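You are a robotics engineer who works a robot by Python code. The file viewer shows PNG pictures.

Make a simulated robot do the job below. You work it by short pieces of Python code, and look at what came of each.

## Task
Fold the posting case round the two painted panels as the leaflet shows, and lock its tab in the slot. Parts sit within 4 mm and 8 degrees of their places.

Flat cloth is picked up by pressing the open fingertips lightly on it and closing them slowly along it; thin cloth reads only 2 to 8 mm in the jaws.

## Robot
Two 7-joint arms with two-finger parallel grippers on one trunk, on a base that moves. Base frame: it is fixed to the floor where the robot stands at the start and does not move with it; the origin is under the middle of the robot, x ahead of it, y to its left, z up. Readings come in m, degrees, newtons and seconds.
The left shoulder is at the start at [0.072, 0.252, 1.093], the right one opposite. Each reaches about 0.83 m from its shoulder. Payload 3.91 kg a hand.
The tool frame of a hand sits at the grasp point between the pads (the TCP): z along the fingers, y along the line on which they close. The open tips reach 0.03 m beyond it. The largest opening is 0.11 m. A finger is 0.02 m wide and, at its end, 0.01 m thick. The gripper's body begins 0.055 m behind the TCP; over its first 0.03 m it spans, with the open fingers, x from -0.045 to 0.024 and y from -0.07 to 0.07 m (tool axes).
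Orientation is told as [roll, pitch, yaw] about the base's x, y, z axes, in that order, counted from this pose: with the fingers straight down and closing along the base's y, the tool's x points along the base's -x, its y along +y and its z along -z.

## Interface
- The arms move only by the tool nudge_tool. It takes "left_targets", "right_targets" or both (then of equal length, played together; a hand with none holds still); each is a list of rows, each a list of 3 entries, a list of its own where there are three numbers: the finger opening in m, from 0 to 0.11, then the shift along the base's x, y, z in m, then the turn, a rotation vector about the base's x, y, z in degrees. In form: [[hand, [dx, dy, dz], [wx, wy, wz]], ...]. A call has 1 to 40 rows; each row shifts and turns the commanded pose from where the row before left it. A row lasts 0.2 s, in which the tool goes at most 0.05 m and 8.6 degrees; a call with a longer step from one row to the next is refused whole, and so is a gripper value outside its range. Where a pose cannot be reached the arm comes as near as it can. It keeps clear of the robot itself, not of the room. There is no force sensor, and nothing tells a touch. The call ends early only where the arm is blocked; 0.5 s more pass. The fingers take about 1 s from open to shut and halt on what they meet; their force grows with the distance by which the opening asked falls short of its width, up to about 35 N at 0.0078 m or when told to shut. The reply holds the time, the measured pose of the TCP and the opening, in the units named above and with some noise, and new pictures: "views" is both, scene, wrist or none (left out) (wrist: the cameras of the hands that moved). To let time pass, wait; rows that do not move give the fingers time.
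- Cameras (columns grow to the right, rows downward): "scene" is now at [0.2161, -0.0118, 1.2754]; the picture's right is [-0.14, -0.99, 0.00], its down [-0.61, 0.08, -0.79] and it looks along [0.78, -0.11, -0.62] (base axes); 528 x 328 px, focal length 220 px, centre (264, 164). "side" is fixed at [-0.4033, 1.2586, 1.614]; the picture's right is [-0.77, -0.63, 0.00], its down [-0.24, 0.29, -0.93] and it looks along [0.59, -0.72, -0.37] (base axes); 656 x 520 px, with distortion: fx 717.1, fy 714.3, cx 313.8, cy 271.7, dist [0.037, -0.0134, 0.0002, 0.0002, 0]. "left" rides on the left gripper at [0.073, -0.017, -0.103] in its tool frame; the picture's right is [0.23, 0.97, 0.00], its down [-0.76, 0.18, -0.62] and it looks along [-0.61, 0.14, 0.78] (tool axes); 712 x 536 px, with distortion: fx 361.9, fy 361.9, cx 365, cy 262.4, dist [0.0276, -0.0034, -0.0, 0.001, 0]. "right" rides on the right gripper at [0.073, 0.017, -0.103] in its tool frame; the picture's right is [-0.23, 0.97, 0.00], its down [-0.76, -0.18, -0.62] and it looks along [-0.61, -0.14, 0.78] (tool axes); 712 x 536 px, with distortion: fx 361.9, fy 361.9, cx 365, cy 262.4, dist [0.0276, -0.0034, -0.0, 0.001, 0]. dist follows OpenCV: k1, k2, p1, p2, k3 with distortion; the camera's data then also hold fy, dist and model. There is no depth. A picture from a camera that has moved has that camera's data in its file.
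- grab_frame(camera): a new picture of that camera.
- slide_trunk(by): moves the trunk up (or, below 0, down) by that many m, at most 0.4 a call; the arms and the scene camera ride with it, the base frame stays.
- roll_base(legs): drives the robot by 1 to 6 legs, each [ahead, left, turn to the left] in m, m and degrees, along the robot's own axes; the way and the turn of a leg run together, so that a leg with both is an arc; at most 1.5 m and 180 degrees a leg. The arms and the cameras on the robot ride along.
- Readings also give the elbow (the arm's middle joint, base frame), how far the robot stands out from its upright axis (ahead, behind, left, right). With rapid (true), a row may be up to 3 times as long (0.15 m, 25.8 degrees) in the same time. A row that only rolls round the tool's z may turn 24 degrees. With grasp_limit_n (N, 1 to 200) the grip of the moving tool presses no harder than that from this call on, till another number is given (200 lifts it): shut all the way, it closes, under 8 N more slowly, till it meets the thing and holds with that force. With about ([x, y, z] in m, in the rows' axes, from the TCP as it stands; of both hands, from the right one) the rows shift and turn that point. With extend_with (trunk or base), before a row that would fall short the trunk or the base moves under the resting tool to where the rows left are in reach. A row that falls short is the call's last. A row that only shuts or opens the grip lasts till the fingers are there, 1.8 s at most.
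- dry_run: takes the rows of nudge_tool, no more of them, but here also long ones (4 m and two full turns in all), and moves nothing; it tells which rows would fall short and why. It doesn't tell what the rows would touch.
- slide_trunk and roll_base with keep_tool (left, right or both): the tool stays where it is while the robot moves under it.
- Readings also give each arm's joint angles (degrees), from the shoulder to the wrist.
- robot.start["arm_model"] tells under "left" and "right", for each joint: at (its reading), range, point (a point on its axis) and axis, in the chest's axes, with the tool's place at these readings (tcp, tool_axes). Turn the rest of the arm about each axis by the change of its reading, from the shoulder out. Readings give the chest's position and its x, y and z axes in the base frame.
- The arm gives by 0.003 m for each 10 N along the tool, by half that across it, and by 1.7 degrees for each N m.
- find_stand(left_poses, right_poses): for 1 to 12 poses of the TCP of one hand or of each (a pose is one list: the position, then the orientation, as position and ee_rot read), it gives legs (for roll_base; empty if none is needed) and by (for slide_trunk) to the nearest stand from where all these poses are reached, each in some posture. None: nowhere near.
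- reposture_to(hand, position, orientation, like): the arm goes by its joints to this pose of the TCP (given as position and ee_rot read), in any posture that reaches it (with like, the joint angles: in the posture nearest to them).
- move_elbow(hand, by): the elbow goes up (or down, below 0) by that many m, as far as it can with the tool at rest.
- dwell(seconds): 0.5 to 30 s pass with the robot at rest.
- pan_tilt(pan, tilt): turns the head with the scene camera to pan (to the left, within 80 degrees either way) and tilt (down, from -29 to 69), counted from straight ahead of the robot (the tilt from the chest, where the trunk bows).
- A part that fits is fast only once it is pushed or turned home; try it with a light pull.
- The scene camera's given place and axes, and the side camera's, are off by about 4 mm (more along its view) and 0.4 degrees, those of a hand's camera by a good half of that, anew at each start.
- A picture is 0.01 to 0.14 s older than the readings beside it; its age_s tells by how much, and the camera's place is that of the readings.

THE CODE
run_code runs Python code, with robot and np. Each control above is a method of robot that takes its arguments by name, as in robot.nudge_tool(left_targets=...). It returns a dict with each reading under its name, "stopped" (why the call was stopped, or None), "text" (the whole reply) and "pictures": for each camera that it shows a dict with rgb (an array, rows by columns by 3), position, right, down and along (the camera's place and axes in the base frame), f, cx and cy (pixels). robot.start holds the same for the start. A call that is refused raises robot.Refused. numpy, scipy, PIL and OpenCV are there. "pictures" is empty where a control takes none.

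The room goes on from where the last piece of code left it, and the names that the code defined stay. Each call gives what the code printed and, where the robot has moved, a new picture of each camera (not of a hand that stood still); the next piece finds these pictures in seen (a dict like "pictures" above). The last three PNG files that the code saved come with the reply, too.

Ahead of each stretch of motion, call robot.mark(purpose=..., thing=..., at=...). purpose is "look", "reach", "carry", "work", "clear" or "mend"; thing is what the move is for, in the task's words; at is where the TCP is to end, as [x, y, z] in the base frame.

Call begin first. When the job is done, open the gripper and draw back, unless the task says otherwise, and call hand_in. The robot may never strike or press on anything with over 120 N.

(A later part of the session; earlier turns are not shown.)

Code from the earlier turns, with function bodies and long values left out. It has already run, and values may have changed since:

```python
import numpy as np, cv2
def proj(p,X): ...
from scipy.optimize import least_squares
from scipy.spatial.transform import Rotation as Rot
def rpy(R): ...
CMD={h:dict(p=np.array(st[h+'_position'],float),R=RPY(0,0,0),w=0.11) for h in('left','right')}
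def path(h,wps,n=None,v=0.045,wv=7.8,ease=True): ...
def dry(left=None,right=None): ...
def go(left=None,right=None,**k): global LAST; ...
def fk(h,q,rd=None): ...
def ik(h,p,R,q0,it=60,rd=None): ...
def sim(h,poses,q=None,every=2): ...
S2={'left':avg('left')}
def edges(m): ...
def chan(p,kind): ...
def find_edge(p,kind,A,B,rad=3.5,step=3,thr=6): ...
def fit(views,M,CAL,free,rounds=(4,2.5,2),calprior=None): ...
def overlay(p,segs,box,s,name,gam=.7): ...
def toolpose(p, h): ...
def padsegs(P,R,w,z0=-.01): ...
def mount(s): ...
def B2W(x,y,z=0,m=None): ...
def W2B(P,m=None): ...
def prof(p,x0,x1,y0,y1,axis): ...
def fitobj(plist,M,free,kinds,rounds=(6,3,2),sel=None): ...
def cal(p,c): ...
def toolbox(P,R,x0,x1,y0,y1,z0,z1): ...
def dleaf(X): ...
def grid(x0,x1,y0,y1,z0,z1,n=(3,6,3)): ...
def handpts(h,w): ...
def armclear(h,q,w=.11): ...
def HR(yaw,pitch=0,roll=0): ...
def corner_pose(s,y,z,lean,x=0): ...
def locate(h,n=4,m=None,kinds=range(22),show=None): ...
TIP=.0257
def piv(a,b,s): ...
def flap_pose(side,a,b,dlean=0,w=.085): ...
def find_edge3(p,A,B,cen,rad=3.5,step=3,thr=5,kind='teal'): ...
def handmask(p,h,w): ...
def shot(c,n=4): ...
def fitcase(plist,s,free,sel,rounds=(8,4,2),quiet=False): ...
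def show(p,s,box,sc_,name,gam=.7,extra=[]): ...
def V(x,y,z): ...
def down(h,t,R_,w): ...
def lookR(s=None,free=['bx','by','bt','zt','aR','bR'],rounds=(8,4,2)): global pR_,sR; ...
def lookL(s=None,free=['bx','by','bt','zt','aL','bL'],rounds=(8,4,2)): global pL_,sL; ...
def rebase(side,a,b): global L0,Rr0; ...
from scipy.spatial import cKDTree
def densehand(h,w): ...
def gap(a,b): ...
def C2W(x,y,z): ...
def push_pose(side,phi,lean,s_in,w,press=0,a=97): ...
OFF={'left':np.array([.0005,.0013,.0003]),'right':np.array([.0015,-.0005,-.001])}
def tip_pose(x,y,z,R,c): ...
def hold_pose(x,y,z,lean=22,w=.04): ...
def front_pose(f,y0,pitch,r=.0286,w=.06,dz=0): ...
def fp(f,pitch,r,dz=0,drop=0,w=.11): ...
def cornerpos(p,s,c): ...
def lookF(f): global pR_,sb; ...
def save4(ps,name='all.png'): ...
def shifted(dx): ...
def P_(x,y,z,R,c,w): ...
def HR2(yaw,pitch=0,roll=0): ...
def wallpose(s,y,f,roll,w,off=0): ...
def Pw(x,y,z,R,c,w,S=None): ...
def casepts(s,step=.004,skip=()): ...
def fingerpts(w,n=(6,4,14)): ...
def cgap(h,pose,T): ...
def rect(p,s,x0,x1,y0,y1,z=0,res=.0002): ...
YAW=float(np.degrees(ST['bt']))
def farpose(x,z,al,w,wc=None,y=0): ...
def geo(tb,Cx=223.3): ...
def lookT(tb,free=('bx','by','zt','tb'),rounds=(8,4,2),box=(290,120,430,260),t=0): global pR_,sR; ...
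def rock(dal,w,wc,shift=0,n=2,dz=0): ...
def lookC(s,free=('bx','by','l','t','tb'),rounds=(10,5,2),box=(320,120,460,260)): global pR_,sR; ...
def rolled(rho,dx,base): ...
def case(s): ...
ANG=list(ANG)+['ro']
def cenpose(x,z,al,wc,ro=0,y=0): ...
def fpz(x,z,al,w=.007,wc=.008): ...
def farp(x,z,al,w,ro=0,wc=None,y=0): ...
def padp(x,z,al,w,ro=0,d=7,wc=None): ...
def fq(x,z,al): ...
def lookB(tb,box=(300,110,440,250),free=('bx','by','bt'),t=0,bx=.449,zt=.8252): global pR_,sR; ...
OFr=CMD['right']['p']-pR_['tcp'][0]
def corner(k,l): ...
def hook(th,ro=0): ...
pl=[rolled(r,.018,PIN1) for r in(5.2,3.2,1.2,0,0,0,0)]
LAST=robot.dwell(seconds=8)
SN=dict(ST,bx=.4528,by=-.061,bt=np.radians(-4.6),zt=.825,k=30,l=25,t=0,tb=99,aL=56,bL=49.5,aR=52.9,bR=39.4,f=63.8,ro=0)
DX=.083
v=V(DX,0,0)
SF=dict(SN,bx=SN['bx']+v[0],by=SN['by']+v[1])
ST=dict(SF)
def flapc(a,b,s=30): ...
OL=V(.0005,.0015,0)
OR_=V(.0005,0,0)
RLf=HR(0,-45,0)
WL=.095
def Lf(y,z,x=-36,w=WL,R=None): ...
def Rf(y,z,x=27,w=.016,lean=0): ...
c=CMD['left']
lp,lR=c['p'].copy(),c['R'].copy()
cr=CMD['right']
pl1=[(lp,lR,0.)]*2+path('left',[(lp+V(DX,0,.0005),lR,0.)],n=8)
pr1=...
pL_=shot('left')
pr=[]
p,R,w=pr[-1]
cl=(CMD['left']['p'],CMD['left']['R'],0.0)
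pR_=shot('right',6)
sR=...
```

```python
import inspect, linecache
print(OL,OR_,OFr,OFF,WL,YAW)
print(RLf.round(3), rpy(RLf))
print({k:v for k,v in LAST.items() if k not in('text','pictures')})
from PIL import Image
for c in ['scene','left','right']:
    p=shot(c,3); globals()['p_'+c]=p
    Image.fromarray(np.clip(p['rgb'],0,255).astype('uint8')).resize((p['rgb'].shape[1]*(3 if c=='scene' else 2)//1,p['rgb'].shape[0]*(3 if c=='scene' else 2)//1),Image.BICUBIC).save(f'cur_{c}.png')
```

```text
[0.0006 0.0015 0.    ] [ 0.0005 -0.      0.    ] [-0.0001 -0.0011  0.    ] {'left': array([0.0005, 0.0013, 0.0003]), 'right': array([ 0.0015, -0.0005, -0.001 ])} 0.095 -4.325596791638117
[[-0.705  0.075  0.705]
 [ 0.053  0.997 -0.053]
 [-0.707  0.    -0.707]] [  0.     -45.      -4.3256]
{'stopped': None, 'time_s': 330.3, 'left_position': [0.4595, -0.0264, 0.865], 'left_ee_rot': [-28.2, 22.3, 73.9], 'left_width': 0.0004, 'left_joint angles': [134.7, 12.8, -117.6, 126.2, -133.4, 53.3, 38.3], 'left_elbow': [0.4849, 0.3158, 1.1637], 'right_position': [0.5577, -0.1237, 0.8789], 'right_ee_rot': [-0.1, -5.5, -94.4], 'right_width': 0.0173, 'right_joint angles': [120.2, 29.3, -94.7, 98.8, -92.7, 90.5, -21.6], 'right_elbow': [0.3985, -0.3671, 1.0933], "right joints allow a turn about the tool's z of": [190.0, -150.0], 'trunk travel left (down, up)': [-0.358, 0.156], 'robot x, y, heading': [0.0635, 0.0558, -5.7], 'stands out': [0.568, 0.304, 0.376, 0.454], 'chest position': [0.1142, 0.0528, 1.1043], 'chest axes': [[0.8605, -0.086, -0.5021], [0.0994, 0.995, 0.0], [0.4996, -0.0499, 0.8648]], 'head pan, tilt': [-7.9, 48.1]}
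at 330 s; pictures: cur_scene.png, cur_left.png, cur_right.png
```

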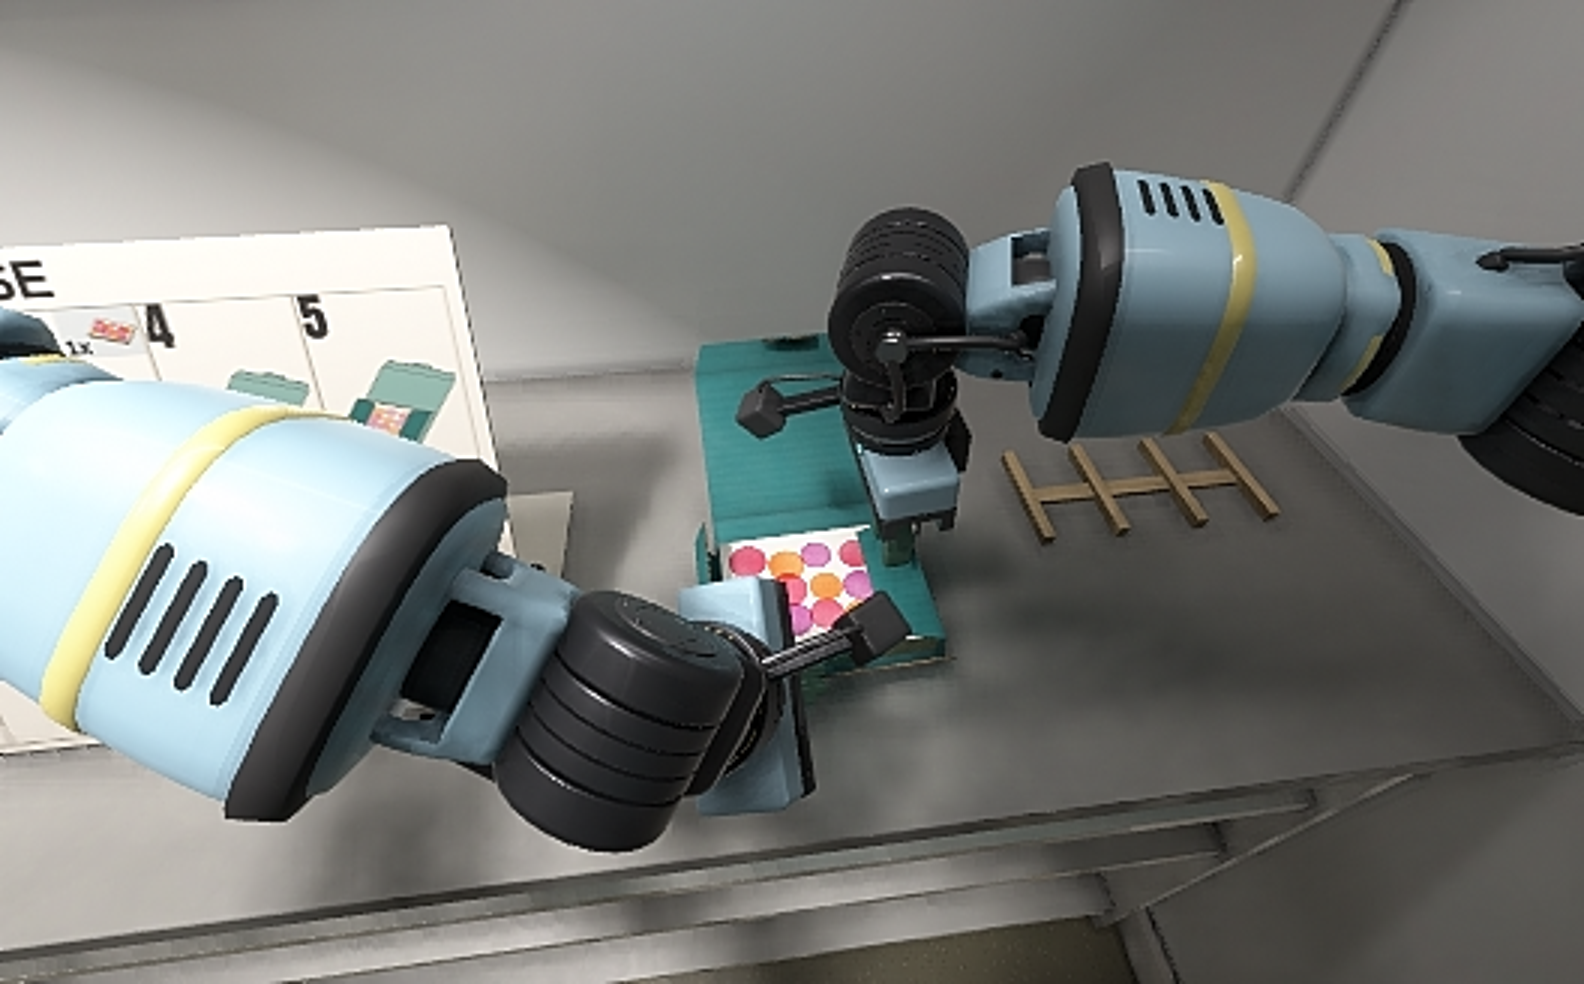

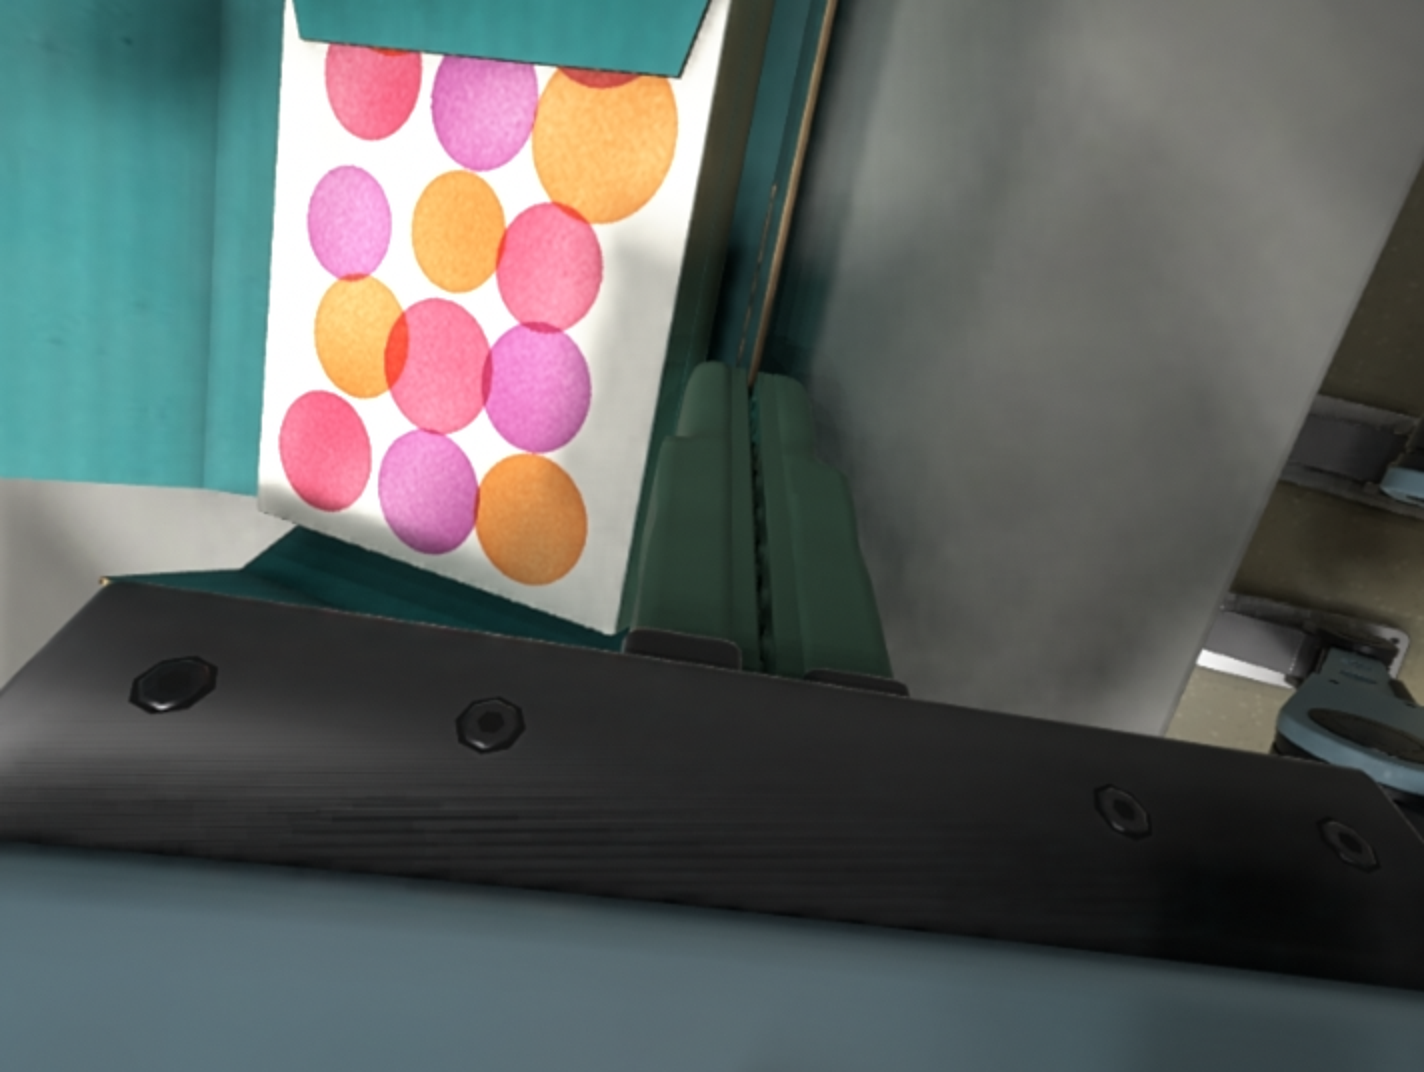

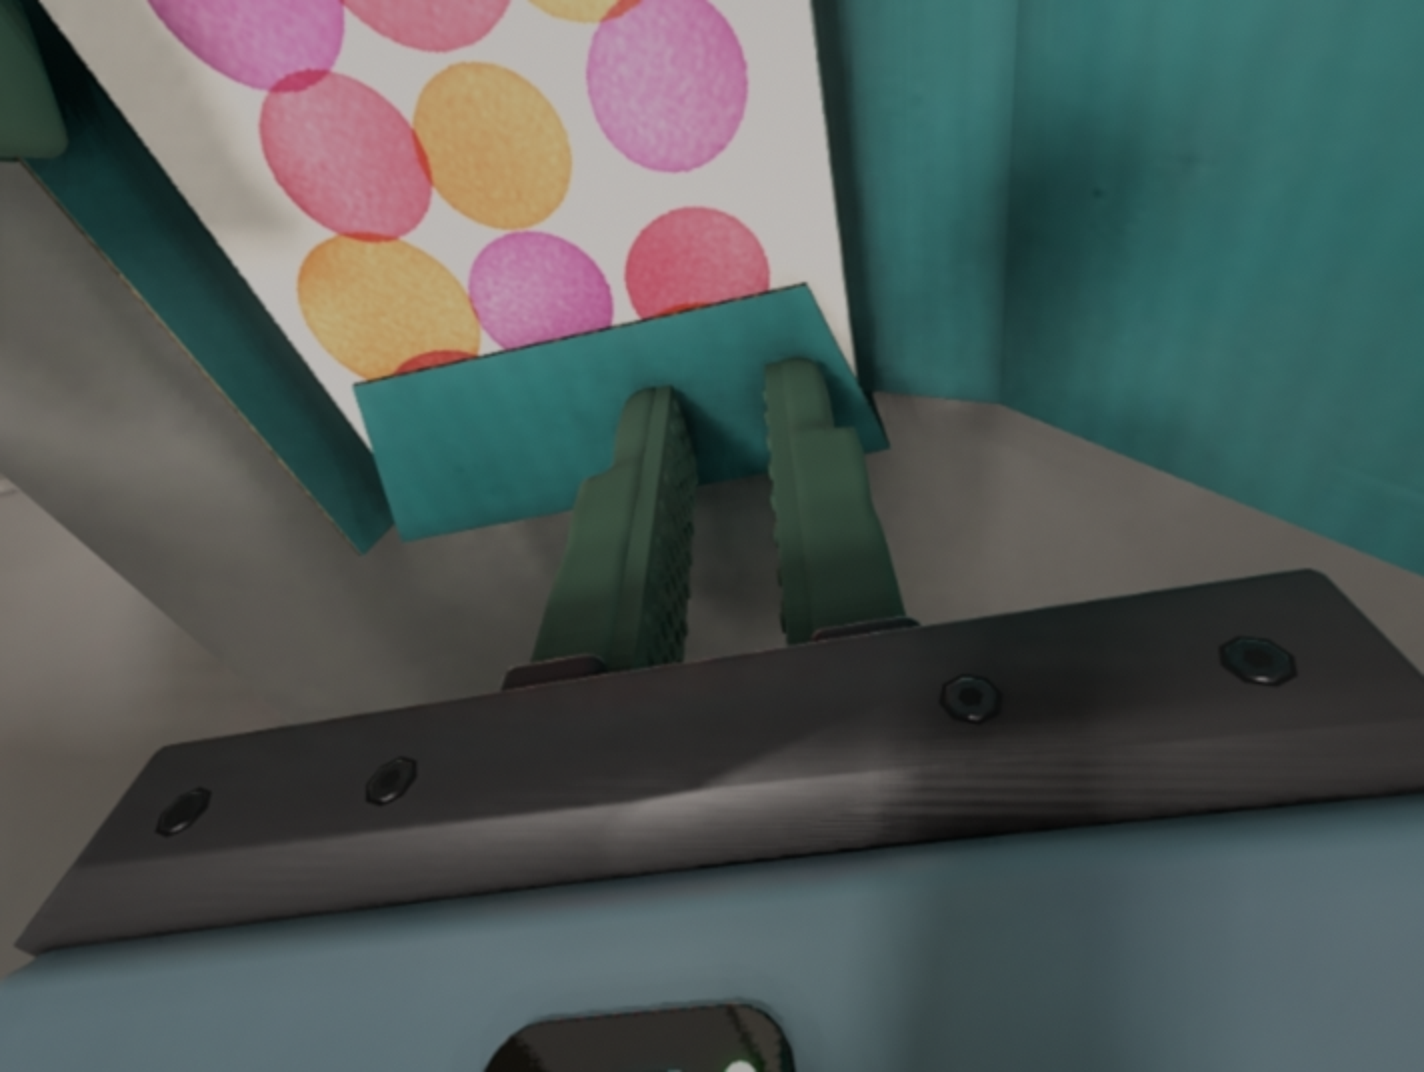

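```python
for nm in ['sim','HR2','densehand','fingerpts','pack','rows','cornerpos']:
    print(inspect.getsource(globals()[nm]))
S=dict(ST);S.update(aR=99.7,bR=84)
S=fitcase([p_left,p_right],S,['bx','by','bt','aR','bR','k','l'],dict(flapR=[0,1,2,3],back=[1,3],lid=[1,3],front=[1,2,3]),rounds=(10,5,3))
show(p_left,S,(0,0,712,400),2,'o1.png');show(p_right,S,(0,0,712,400),2,'o2.png')
```

```text
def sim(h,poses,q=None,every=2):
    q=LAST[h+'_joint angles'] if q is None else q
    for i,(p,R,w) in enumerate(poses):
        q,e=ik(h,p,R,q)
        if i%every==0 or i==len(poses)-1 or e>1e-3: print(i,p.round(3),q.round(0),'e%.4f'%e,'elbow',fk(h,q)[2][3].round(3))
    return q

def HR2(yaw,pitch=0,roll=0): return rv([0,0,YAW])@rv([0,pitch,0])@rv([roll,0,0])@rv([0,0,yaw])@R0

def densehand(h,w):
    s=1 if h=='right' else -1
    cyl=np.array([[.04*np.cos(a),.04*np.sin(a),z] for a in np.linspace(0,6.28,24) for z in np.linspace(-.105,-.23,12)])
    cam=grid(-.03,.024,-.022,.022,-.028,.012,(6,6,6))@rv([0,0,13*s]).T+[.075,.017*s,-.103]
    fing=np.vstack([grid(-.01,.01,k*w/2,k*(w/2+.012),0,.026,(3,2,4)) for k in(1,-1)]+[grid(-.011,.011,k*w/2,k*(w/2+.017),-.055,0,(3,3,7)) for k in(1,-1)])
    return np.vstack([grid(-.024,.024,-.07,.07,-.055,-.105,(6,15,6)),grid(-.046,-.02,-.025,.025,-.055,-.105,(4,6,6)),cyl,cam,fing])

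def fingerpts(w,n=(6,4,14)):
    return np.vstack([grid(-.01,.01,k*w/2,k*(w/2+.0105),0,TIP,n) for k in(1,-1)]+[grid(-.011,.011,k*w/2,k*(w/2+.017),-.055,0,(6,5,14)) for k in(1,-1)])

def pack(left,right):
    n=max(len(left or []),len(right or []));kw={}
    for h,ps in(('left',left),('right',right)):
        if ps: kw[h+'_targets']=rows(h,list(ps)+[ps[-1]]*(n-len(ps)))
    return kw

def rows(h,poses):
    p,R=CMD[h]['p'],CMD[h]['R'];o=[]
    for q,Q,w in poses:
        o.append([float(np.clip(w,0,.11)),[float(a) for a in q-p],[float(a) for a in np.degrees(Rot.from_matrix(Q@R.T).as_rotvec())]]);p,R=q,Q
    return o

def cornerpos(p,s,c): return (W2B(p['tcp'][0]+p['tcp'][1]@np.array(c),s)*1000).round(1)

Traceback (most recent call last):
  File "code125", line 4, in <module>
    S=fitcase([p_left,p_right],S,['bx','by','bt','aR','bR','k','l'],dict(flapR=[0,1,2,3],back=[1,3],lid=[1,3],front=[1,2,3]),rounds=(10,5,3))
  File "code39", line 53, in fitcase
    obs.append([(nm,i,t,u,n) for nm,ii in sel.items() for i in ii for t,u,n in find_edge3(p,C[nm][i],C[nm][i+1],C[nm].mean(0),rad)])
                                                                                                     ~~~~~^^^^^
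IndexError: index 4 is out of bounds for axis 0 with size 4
at 330 s; pictures: none, as the robot has not moved
```

```python
for k,v in case(S).items(): print(k,np.array([W2B(q,S)*1000 for q in v]).round(1).tolist())
```

```text
wallL [[-57.5, 77.6, 0.0], [-57.5, 93.3, 23.2], [57.5, 93.3, 23.2], [57.5, 77.6, 0.0]]
flapL [[-57.5, 93.3, 23.2], [-45.7, 82.6, 61.5], [45.7, 82.6, 61.5], [57.5, 93.3, 23.2]]
wallR [[57.5, -77.6, 0.0], [57.5, -72.9, 27.6], [-57.5, -72.9, 27.6], [-57.5, -77.6, 0.0]]
flapR [[57.5, -72.9, 27.6], [45.7, -33.3, 25.0], [-45.7, -33.3, 25.0], [-57.5, -72.9, 27.6]]
front [[-58.7, -77.6, 0.0], [-71.3, -77.6, 25.7], [-71.3, 77.6, 25.7], [-58.7, 77.6, 0.0]]
slot [[-60.2, -23.8, 3.0], [-60.2, 23.8, 3.0], [-62.5, 23.8, 7.8], [-62.5, -23.8, 7.8], [-60.2, -23.8, 3.0]]
back [[58.7, 77.6, 0.0], [84.7, 77.6, 15.0], [84.7, -77.6, 15.0], [58.7, -77.6, 0.0]]
lid [[84.7, 77.6, 15.0], [153.3, 77.6, 113.0], [153.3, -77.6, 113.0], [84.7, -77.6, 15.0]]
tuck [[153.3, 77.6, 113.0], [166.3, 69.8, 131.6], [166.3, -69.8, 131.6], [153.3, -77.6, 113.0]]
tab2 [[166.3, 22.2, 131.6], [161.5, 22.2, 133.9], [157.1, 17.2, 136.0], [157.1, -17.2, 136.0], [161.5, -22.2, 133.9], [166.3, -22.2, 131.6]]
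at 330 s; pictures: none, as the robot has not moved
```

```python
S=fitcase([p_left,p_right],S,['bx','by','bt','aR','bR','k','l'],dict(flapR=[0,1,2],back=[0,2],lid=[0,2],front=[0,1,2]),rounds=(10,5,3))
show(p_left,S,(0,0,712,400),2,'o1.png');show(p_right,S,(0,0,712,400),2,'o2.png')
ps=shot('side',4);show(ps,S,(250,200,480,380),6,'o3.png')
```

```text
n [138, 377] rms 0.27 {'bx': 538.8, 'by': -66.5, 'bt': -4.6, 'aR': 99.4, 'bR': 81.3, 'k': 33.6, 'l': 20.8}
at 330 s; pictures: o1.png, o2.png, o3.png
```

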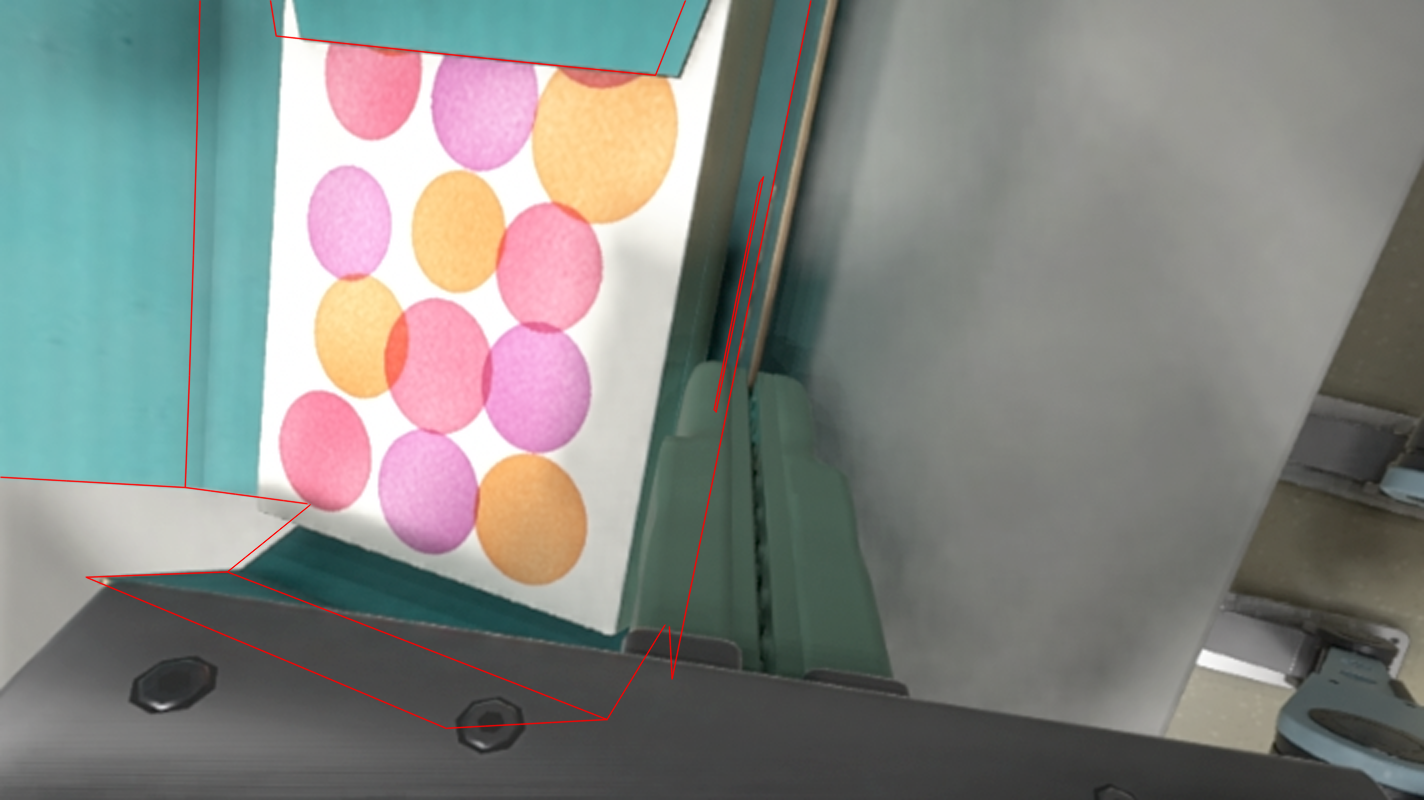

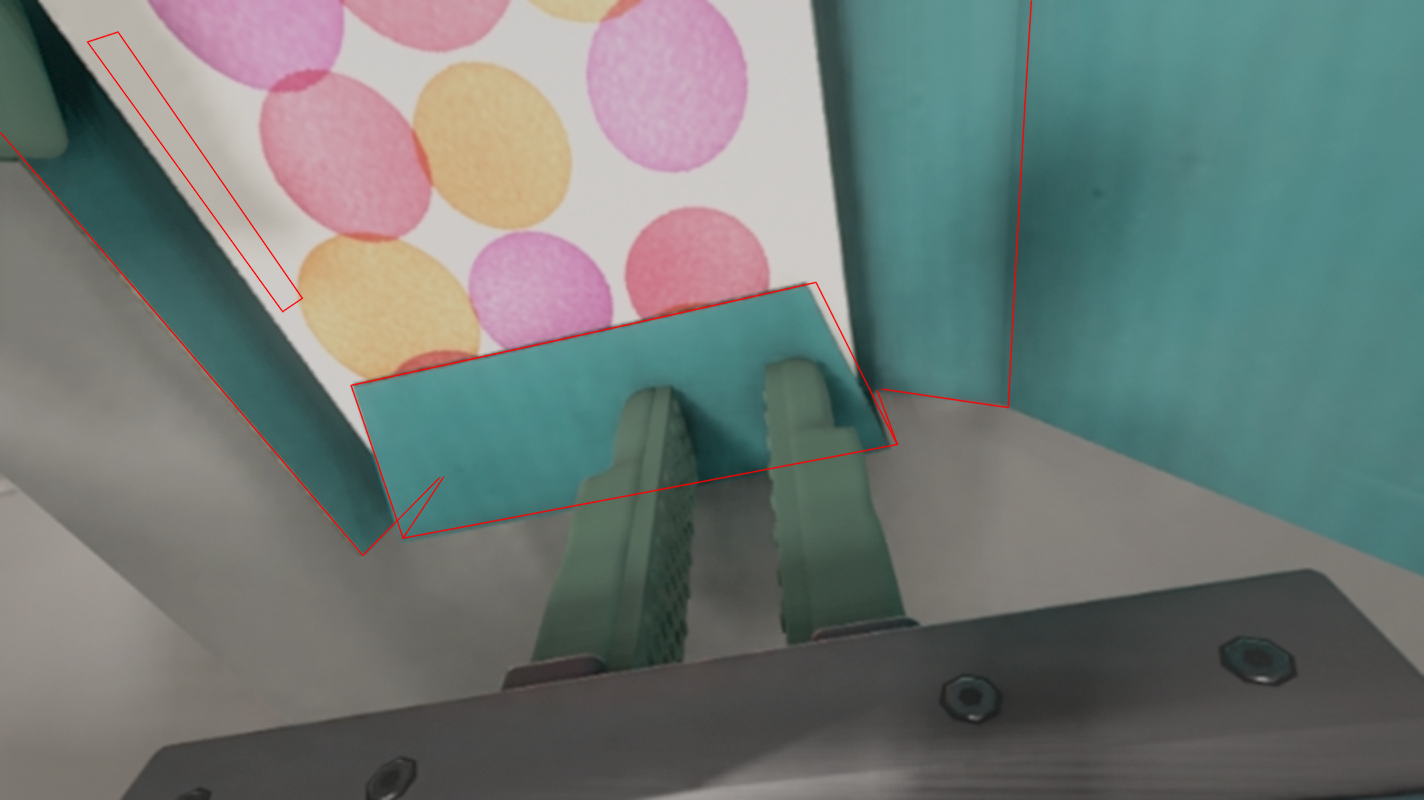

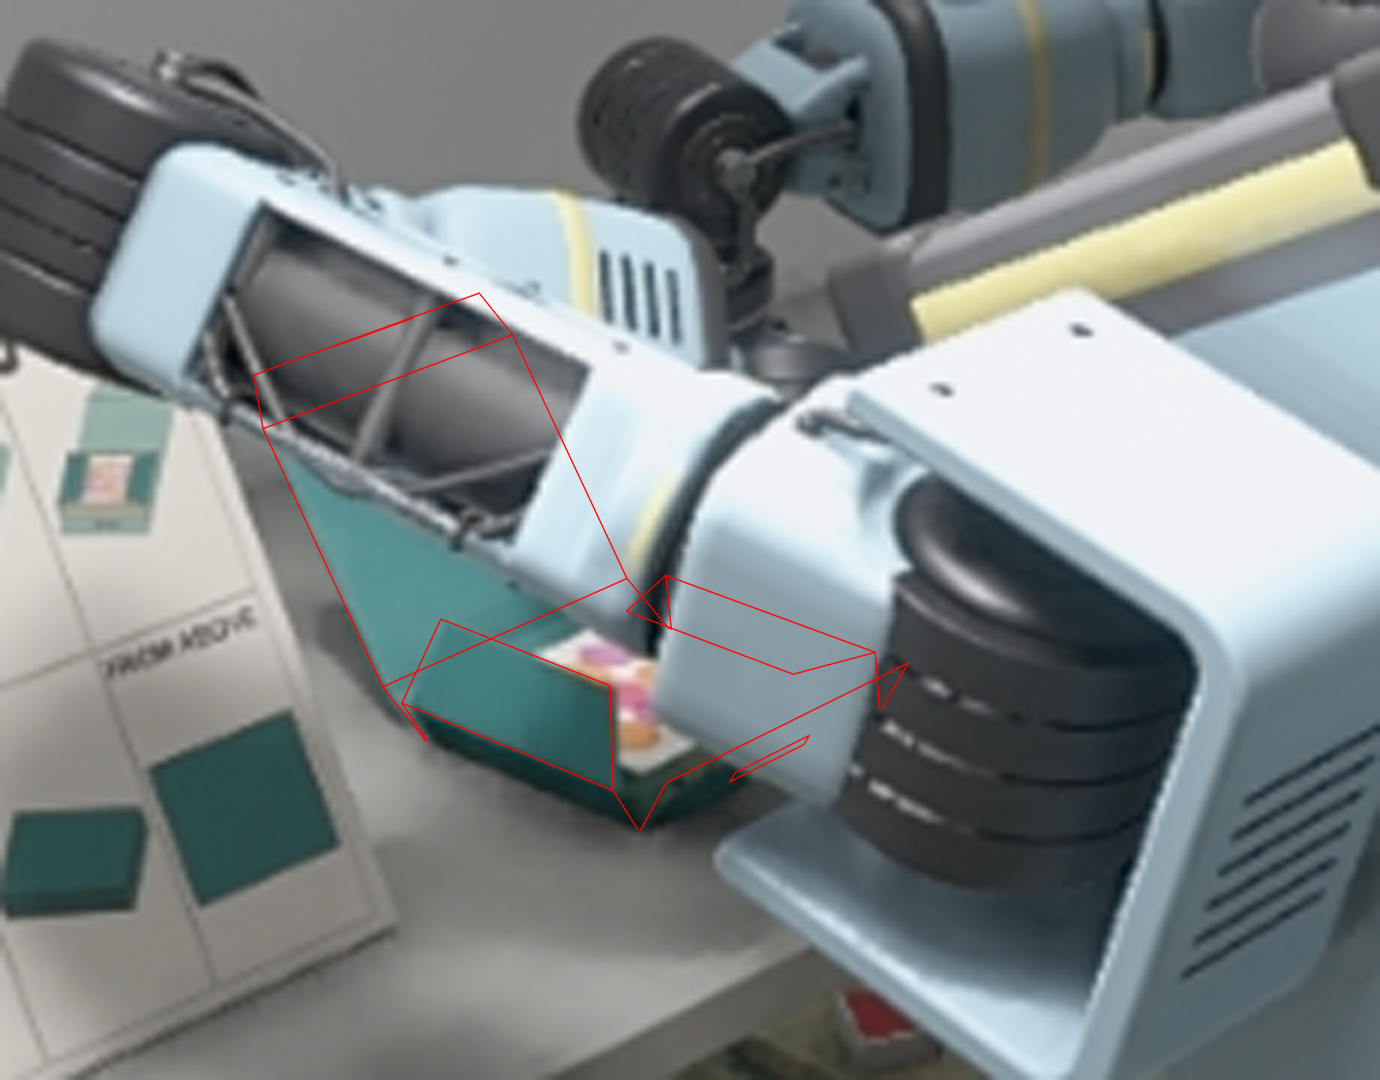

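```python
SC=dict(ST);SC.update(aR=99.5,bR=83,k=32,l=23)
T=cKDTree(casepts(SC))
c=CMD['left']
pm=np.array(LAST['left_position'])
print('now tip',W2B(pm+c['R']@[0,0,TIP],ST)*1000)
p_open=(c['p']+V(0,-.002,0),c['R'],.012)
w1=wallpose(.046,.025,63.8,-25,.016)
Rm=Rot.from_rotvec(Rot.from_matrix(RLf@c['R'].T).as_rotvec()*.45).as_matrix()@c['R']
w2=(tip_pose(-.074,.038,.074,Rm,[0,0,TIP]),Rm,.07)
w3=Lf(95,72,x=-52)
w4=Lf(93,54)
PL=[p_open]+path('left',[w1,w2,w3,w4],v=.03)
rp=(np.array(LAST['right_position']),CMD['right']['R'],.017)
q=LAST['left_joint angles']
for i,ps_ in enumerate(PL):
    q,e=ik('left',ps_[0],ps_[1],q)
    print(i,(W2B(ps_[0]+ps_[1]@[0,0,TIP],ST)*1000).round(0),'w%.3f'%ps_[2],'case %.1f'%(cgap('left',ps_,T)*1000),'R %.0f'%(gap(ps_,rp)*1000),armclear('left',q,ps_[2]),q.round(0),fk('left',q)[2][3].round(2))
SW=[Lf(*flapc(56+34*u,49.5+46.5*u)) for u in np.linspace(0,1,8)]
for ps_ in SW: 
    q,e=ik('left',ps_[0],ps_[1],q);print('R %.0f'%(gap(ps_,rp)*1000),q.round(0))
dry(PL+SW)
```

```text
now tip [-68.828   24.2661  19.101 ]
0 [-69.  25.  19.] w0.012 case 2.5 R 53 (np.float64(0.121), np.float64(0.118), np.float64(0.135)) [ 135.   13. -118.  126. -134.   53.   38.] [0.48 0.32 1.16]
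1 [-77.  26.  36.] w0.010 case 8.7 R 61 (np.float64(0.128), np.float64(0.128), np.float64(0.145)) [ 137.   13. -116.  128. -131.   55.   39.] [0.48 0.32 1.18]
2 [-79.  27.  48.] w0.023 case 20.9 R 53 (np.float64(0.136), np.float64(0.144), np.float64(0.16)) [ 141.   12. -116.  128. -126.   54.   34.] [0.47 0.31 1.2 ]
3 [-79.  29.  57.] w0.032 case 27.5 R 46 (np.float64(0.142), np.float64(0.158), np.float64(0.177)) [ 145.    9. -117.  128. -121.   54.   27.] [0.47 0.3  1.22]
4 [-78.  31.  64.] w0.041 case 32.6 R 42 (np.float64(0.148), np.float64(0.169), np.float64(0.194)) [ 148.    7. -117.  127. -117.   54.   20.] [0.46 0.29 1.24]
5 [-77.  33.  69.] w0.050 case 36.0 R 40 (np.float64(0.154), np.float64(0.178), np.float64(0.208)) [ 151.    5. -118.  126. -114.   54.   13.] [0.45 0.28 1.26]
6 [-76.  36.  72.] w0.059 case 37.7 R 35 (np.float64(0.155), np.float64(0.187), np.float64(0.221)) [ 154.    3. -118.  126. -111.   54.    7.] [0.44 0.27 1.27]
7 [-74.  38.  74.] w0.068 case 37.7 R 30 (np.float64(0.149), np.float64(0.194), np.float64(0.232)) [ 156.    1. -119.  125. -109.   55.    1.] [0.43 0.25 1.28]
8 [-73.  40.  74.] w0.073 case 36.8 R 28 (np.float64(0.142), np.float64(0.201), np.float64(0.241)) [ 158.   -1. -120.  125. -108.   56.   -5.] [0.42 0.24 1.28]
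9 [-70.  41.  75.] w0.076 case 35.0 R 28 (np.float64(0.134), np.float64(0.208), np.float64(0.249)) [ 159.   -3. -121.  124. -107.   57.  -10.] [0.42 0.23 1.29]
10 [-67.  43.  76.] w0.080 case 29.7 R 26 (np.float64(0.127), np.float64(0.214), np.float64(0.257)) [ 161.   -6. -121.  124. -107.   58.  -15.] [0.41 0.22 1.3 ]
11 [-64.  45.  76.] w0.083 case 24.8 R 23 (np.float64(0.12), np.float64(0.219), np.float64(0.265)) [ 162.   -8. -122.  124. -107.   58.  -21.] [0.4  0.21 1.3 ]
12 [-59.  46.  77.] w0.087 case 21.4 R 20 (np.float64(0.113), np.float64(0.223), np.float64(0.271)) [ 163.  -10. -123.  123. -108.   59.  -26.] [0.39 0.2  1.3 ]
13 [-53.  48.  78.] w0.090 case 19.8 R 18 (np.float64(0.107), np.float64(0.225), np.float64(0.277)) [ 164.  -12. -125.  123. -109.   60.  -30.] [0.39 0.19 1.31]
14 [-47.  49.  79.] w0.094 case 18.2 R 15 (np.float64(0.102), np.float64(0.227), np.float64(0.283)) [ 165.  -14. -126.  123. -110.   60.  -35.] [0.38 0.18 1.31]
15 [-36.  48.  71.] w0.095 case 13.2 R 13 (np.float64(0.099), np.float64(0.218), np.float64(0.276)) [ 164.  -15. -128.  121. -112.   60.  -36.] [0.38 0.17 1.3 ]
16 [-28.  47.  61.] w0.095 case 9.4 R 13 (np.float64(0.098), np.float64(0.209), np.float64(0.267)) [ 163.  -16. -129.  120. -113.   59.  -36.] [0.39 0.17 1.29]
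R 11 [ 162.  -17. -129.  119. -112.   59.  -37.]
R 12 [ 162.  -17. -129.  117. -112.   59.  -37.]
R 13 [ 162.  -18. -128.  116. -111.   59.  -38.]
R 16 [ 161.  -19. -128.  115. -110.   59.  -38.]
R 14 [ 160.  -20. -128.  113. -110.   60.  -38.]
R 11 [ 159.  -21. -129.  112. -110.   60.  -38.]
R 10 [ 159.  -22. -129.  111. -110.   60.  -38.]
R 10 [ 157.  -22. -129.  111. -111.   61.  -38.]
every row is in reach
at 330 s; pictures: scene, side
```

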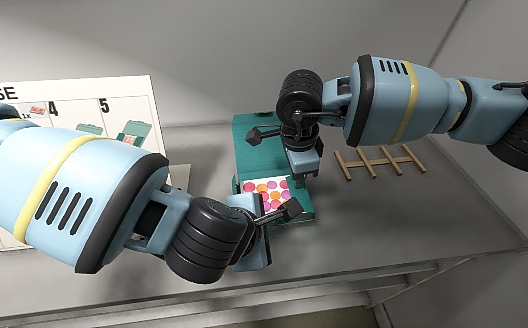

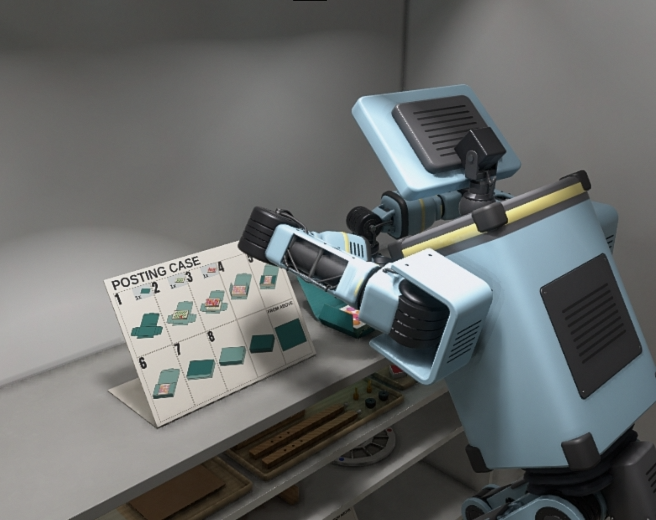

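```python
PL=[(p,R,max(w,.012)) for p,R,w in PL]
robot.mark(purpose='reach',thing='left side flap of the posting case',at=[float(a) for a in PL[-1][0]])
r=go(PL)
pl=shot('left',4)
S2=fitcase([pl],SC,['bx','by','bt','aL','bL','f'],dict(flapL=[0,1,2],flapR=[1,2],front=[0,1,2],wallL=[0]),rounds=(10,5,3))
show(pl,S2,(0,0,712,536),2,'o1.png')
print(cornerpos(pl,S2,[.01,WL/2,TIP]))
```

```text
left [0.4929, -0.0211, 0.9061] [-0.2, -45.0, -4.3] w 0.0948 err mm [-0.2 -3.8  1.9] deg [-0.1  0.  -0.1] elbow [0.4492, 0.2096, 1.2358] q [147.8, -6.0, -120.5, 119.6, -119.4, 75.9, -44.9]
t 334.4 stopped None out [0.568, 0.304, 0.313, 0.453] chest [0.1144, 0.0518, 1.1061]
Traceback (most recent call last):
  File "code129", line 4, in <module>
    pl=shot('left',4)
  File "code39", line 43, in shot
    a=avg(c,n);p=cal(a,c);p['raw']=a
                 ~~~^^^^^
  File "code26", line 21, in cal
    def cal(p,c): return adj(p,CALc[c])
                         ~~~^^^^^^^^^^^
  File "code5", line 33, in adj
    q=dict(p);R=Rm(p);q['position']=p['position']+R.T@d[:3]
                ~~^^^
TypeError: 'numpy.ndarray' object is not callable
at 334 s; pictures: scene, left, side
```

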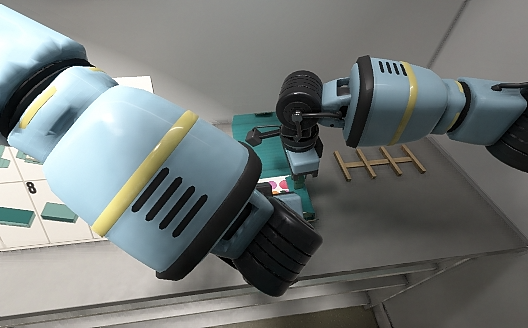

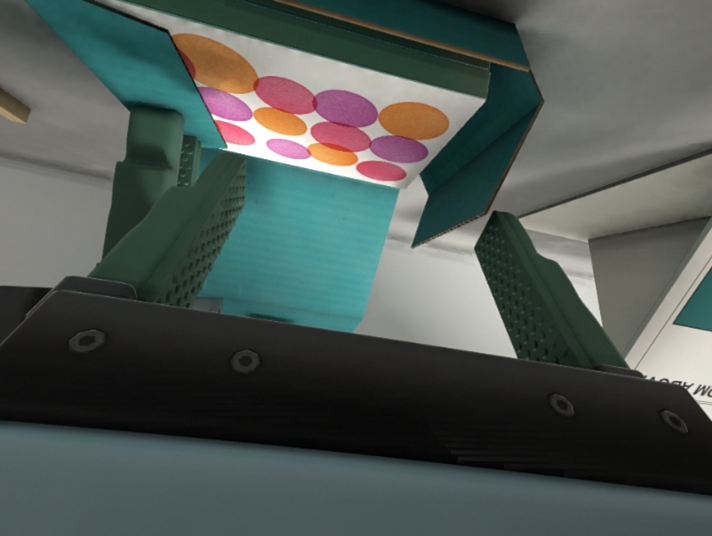

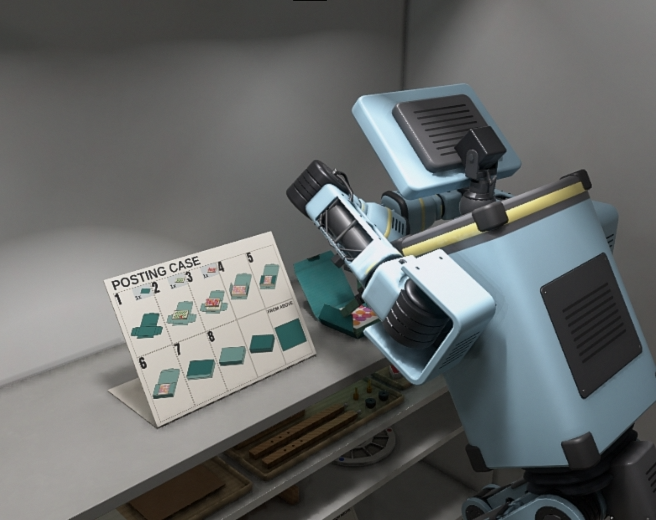

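```python
L=linecache.cache['code3'][2]
i0=[i for i,l in enumerate(L) if l.startswith('def Rm(')][0]
i1=i0+1
while L[i1].startswith(' '): i1+=1
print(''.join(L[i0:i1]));exec(''.join(L[i0:i1]))
FUN={k_:v_ for k_,v_ in globals().items() if inspect.isfunction(v_)}
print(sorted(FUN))
pl=shot('left',4)
S2=fitcase([pl],SC,['bx','by','bt','aL','bL','f'],dict(flapL=[0,1,2],flapR=[1,2],front=[1,2],wallL=[0],lid=[0]),rounds=(14,8,4,3))
show(pl,S2,(0,0,712,400),2,'o1.png')
print(cornerpos(pl,S2,[.01,WL/2,TIP]))
```

```text
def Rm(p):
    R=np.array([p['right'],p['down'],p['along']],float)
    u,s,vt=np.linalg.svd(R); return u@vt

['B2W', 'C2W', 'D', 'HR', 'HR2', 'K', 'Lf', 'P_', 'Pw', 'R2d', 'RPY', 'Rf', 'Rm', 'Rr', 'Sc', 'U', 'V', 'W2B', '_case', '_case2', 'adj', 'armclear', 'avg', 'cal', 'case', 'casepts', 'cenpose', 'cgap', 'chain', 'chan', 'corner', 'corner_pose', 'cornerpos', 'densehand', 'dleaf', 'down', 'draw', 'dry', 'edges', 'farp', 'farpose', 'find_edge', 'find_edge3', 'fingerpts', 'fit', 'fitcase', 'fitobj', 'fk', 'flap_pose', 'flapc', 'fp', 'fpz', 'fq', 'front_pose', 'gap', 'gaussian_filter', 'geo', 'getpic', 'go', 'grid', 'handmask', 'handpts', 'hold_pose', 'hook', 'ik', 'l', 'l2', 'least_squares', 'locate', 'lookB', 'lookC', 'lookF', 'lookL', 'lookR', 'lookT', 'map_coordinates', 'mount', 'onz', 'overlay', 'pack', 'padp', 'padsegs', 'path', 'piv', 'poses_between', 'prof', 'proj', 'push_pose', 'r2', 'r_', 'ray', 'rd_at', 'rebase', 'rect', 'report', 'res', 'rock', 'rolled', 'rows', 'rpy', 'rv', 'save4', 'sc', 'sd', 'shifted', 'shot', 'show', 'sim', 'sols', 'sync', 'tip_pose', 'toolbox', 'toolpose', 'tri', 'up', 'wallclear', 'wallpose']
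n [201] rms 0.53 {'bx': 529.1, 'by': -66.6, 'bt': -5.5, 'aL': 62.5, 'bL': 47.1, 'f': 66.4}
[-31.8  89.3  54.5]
at 334 s; pictures: o1.png
```

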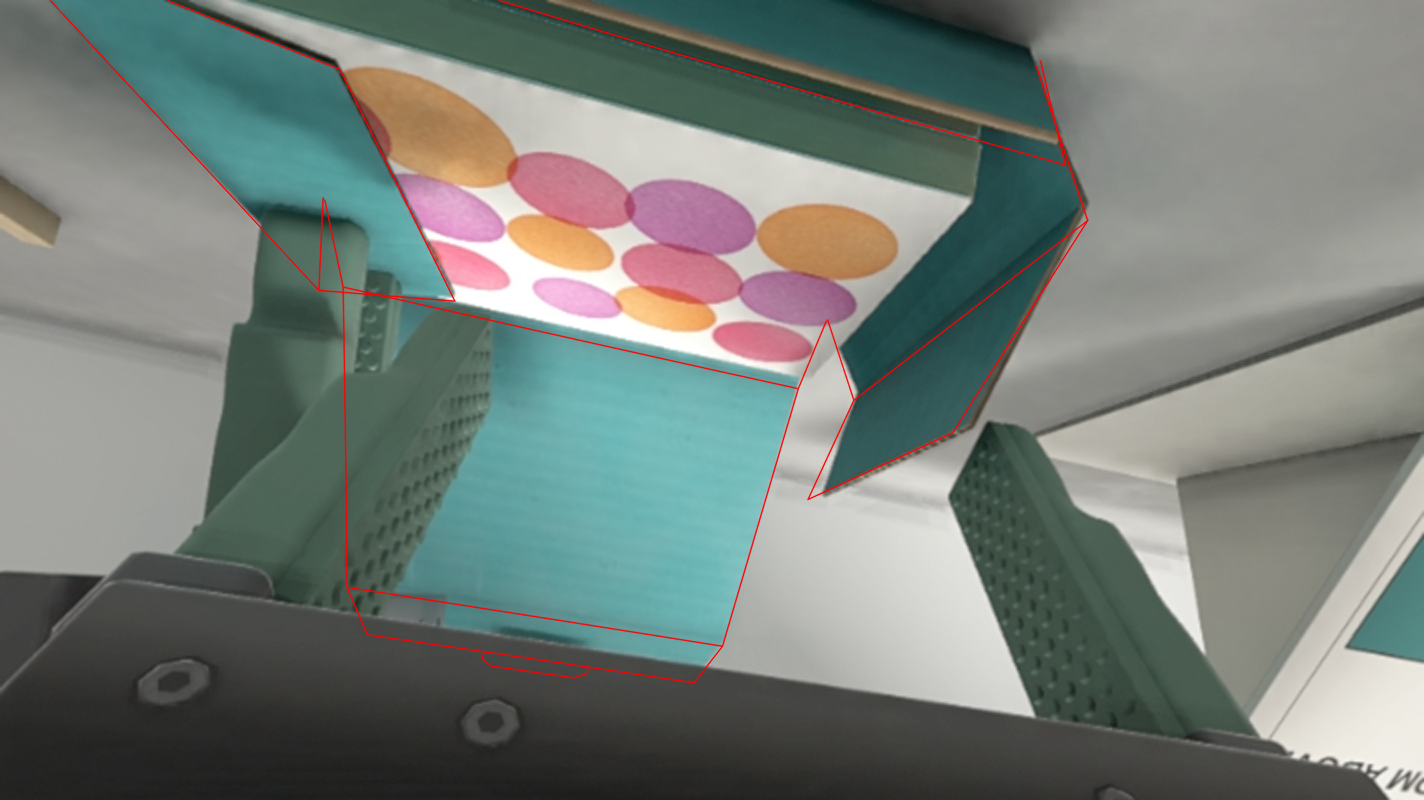

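```python
def ptfit(items,s,free,prior=30):
    sc_=np.array([1 if k in ANG else (.01 if k=='bt' else .001) for k in free]);x0=np.array([s[k] for k in free],float)
    def mk(x): m=dict(s);m.update(zip(free,x));return m
    def rs(x):
        m=mk(x);C=case(m);o=[(x-x0)/sc_/prior]
        for p,nm,i,uv in items:
            X=C[nm][i] if isinstance(nm,str) else B2W(*np.array(nm)/1e3,m)
            o.append(proj(p,[X])[0]-uv)
        return np.concatenate(o)
    so=least_squares(rs,x0,x_scale=sc_);m=mk(so.x)
    print('res',so.fun[len(free):].round(1),{k:round(float(m[k] if k in ANG else np.degrees(m[k]) if k=='bt' else m[k]*1000),1) for k in free})
    return m
h2=lambda u,v:np.array([u/2-.25,v/2-.25])
it=[(pl,'flapR',2,h2(337,62)),(pl,'flapR',1,h2(453,298)),(pl,'front',2,h2(1060,141)),(pl,'front',3,h2(1030,49)),(pl,'flapL',0,h2(1085,204)),(pl,'flapL',1,h2(973,427)),(pl,'flapL',2,h2(825,493)),(pl,'flapL',3,h2(857,395))]
S2=ptfit(it,SC,['bx','by','bt','zt','aL','bL','f','aR','bR'])
S2=fitcase([pl],S2,['bx','by','bt','zt','aL','bL','f','aR','bR','k','l'],dict(flapL=[0,1,2],flapR=[1,2],front=[1,2],wallL=[0,2],lid=[0]),rounds=(4,3))
show(pl,S2,(0,0,712,400),2,'o1.png')
print(cornerpos(pl,S2,[.01,WL/2,TIP]),cornerpos(pl,S2,[.01,-WL/2,TIP]))
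print(W2B(np.array(LAST['left_position'])+RLf@[.01,WL/2,TIP]-OL,ST)*1000)
```

```text
res [-0.4  0.6  0.6 -1.1 -0.2 -0.2  0.2  0.1  0.4  0.4  0.1 -0.1 -0.7  1.3 -0.  -1.8] {'bx': 531.0, 'by': -67.6, 'bt': -5.0, 'zt': 822.4, 'aL': 59.2, 'bL': 44.2, 'f': 63.2, 'aR': 98.5, 'bR': 83.5}
n [322] rms 0.30 {'bx': 532.2, 'by': -67.1, 'bt': -4.6, 'zt': 821.5, 'aL': 60.7, 'bL': 43.6, 'f': 61.7, 'aR': 96.9, 'bR': 84.1, 'k': 24.1, 'l': 30.3}
[-33.6  90.1  57.9] [-33.5  -4.9  58.3]
[-35.8572  89.1567  55.8563]
at 334 s; pictures: o1.png
```

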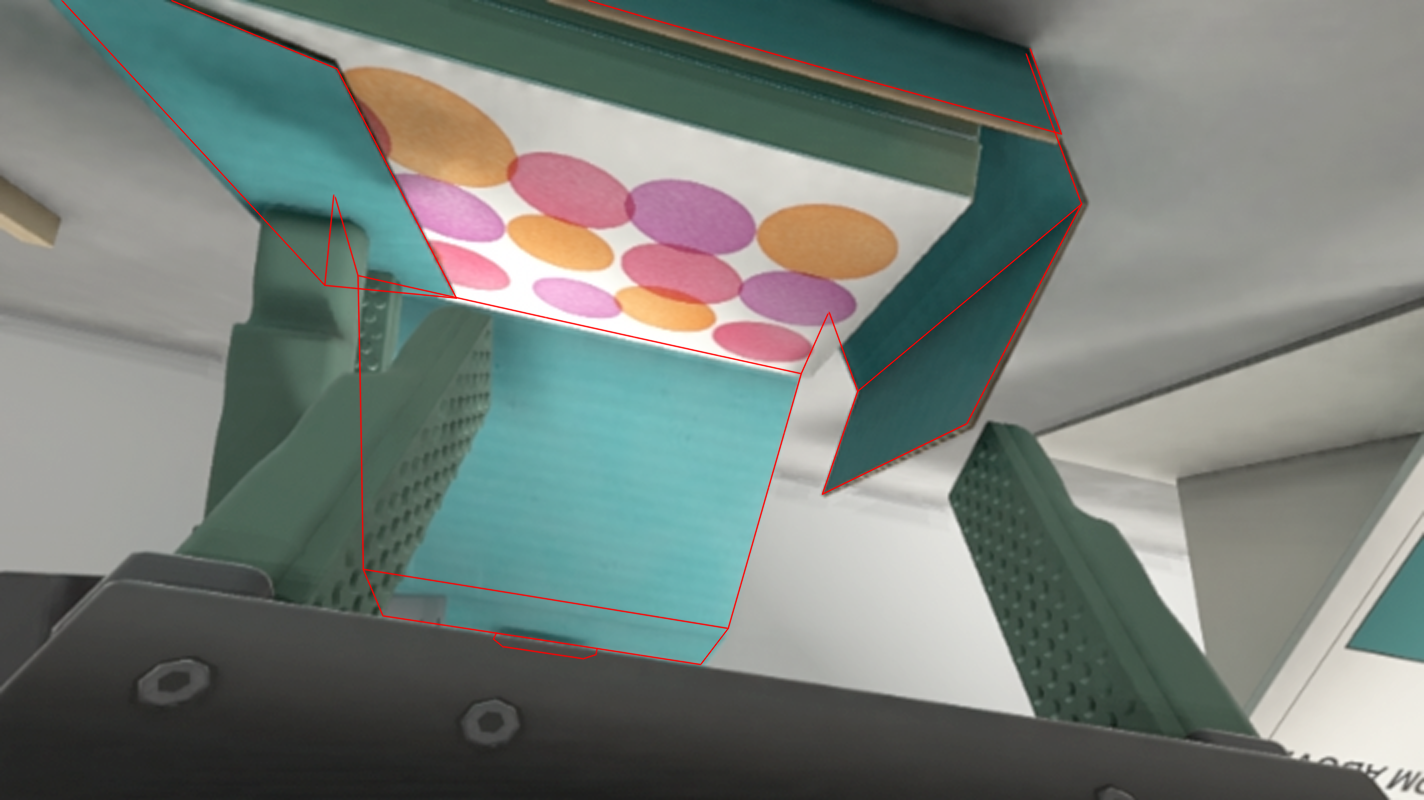

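```python
DL=np.array([-2.0,2.5,-3.0])
def Lg(y,z,x=-36,w=WL): return Lf(y+DL[1],z+DL[2],x=x+DL[0],w=w)
pts_=[flapc(59+31*u,45+51*u) for u in (0.05,.3,.55,.8,1)]
print(np.round(pts_,1))
SW=path('left',[Lg(*p_) for p_ in pts_[:-1]]+[Lg(47.6,25.5)],n=9)
rp=(np.array(LAST['right_position']),CMD['right']['R'],.017)
print([round(gap(s_,rp)*1000) for s_ in SW])
robot.mark(purpose='work',thing='left side flap of the posting case',at=[float(a) for a in SW[-1][0]])
r=go(SW)
print(r['right_position'])
pl=shot('left',4)
S3=dict(S2);S3.update(aL=97,bL=86)
show(pl,S3,(0,0,712,400),2,'o1.png')
```

```text
[[83.2 53.3]
 [70.2 50.2]
 [59.2 43.6]
 [51.3 34.4]
 [47.6 26.1]]
[13, 15, 16, 18, 17, 14, 12, 12, 12]
left [0.4874, -0.0622, 0.8758] [0.1, -45.3, -4.4] w 0.0953 err mm [-0.2 -2.3  3.1] deg [ 0.  -0.3 -0. ] elbow [0.4723, 0.1986, 1.1461] q [131.5, -7.6, -113.3, 111.1, -127.0, 88.3, -52.5]
t 337.0 stopped None out [0.568, 0.305, 0.314, 0.454] chest [0.1151, 0.0524, 1.1053]
[0.5571, -0.1241, 0.8789]
at 337 s; pictures: scene, left, side, o1.png
```

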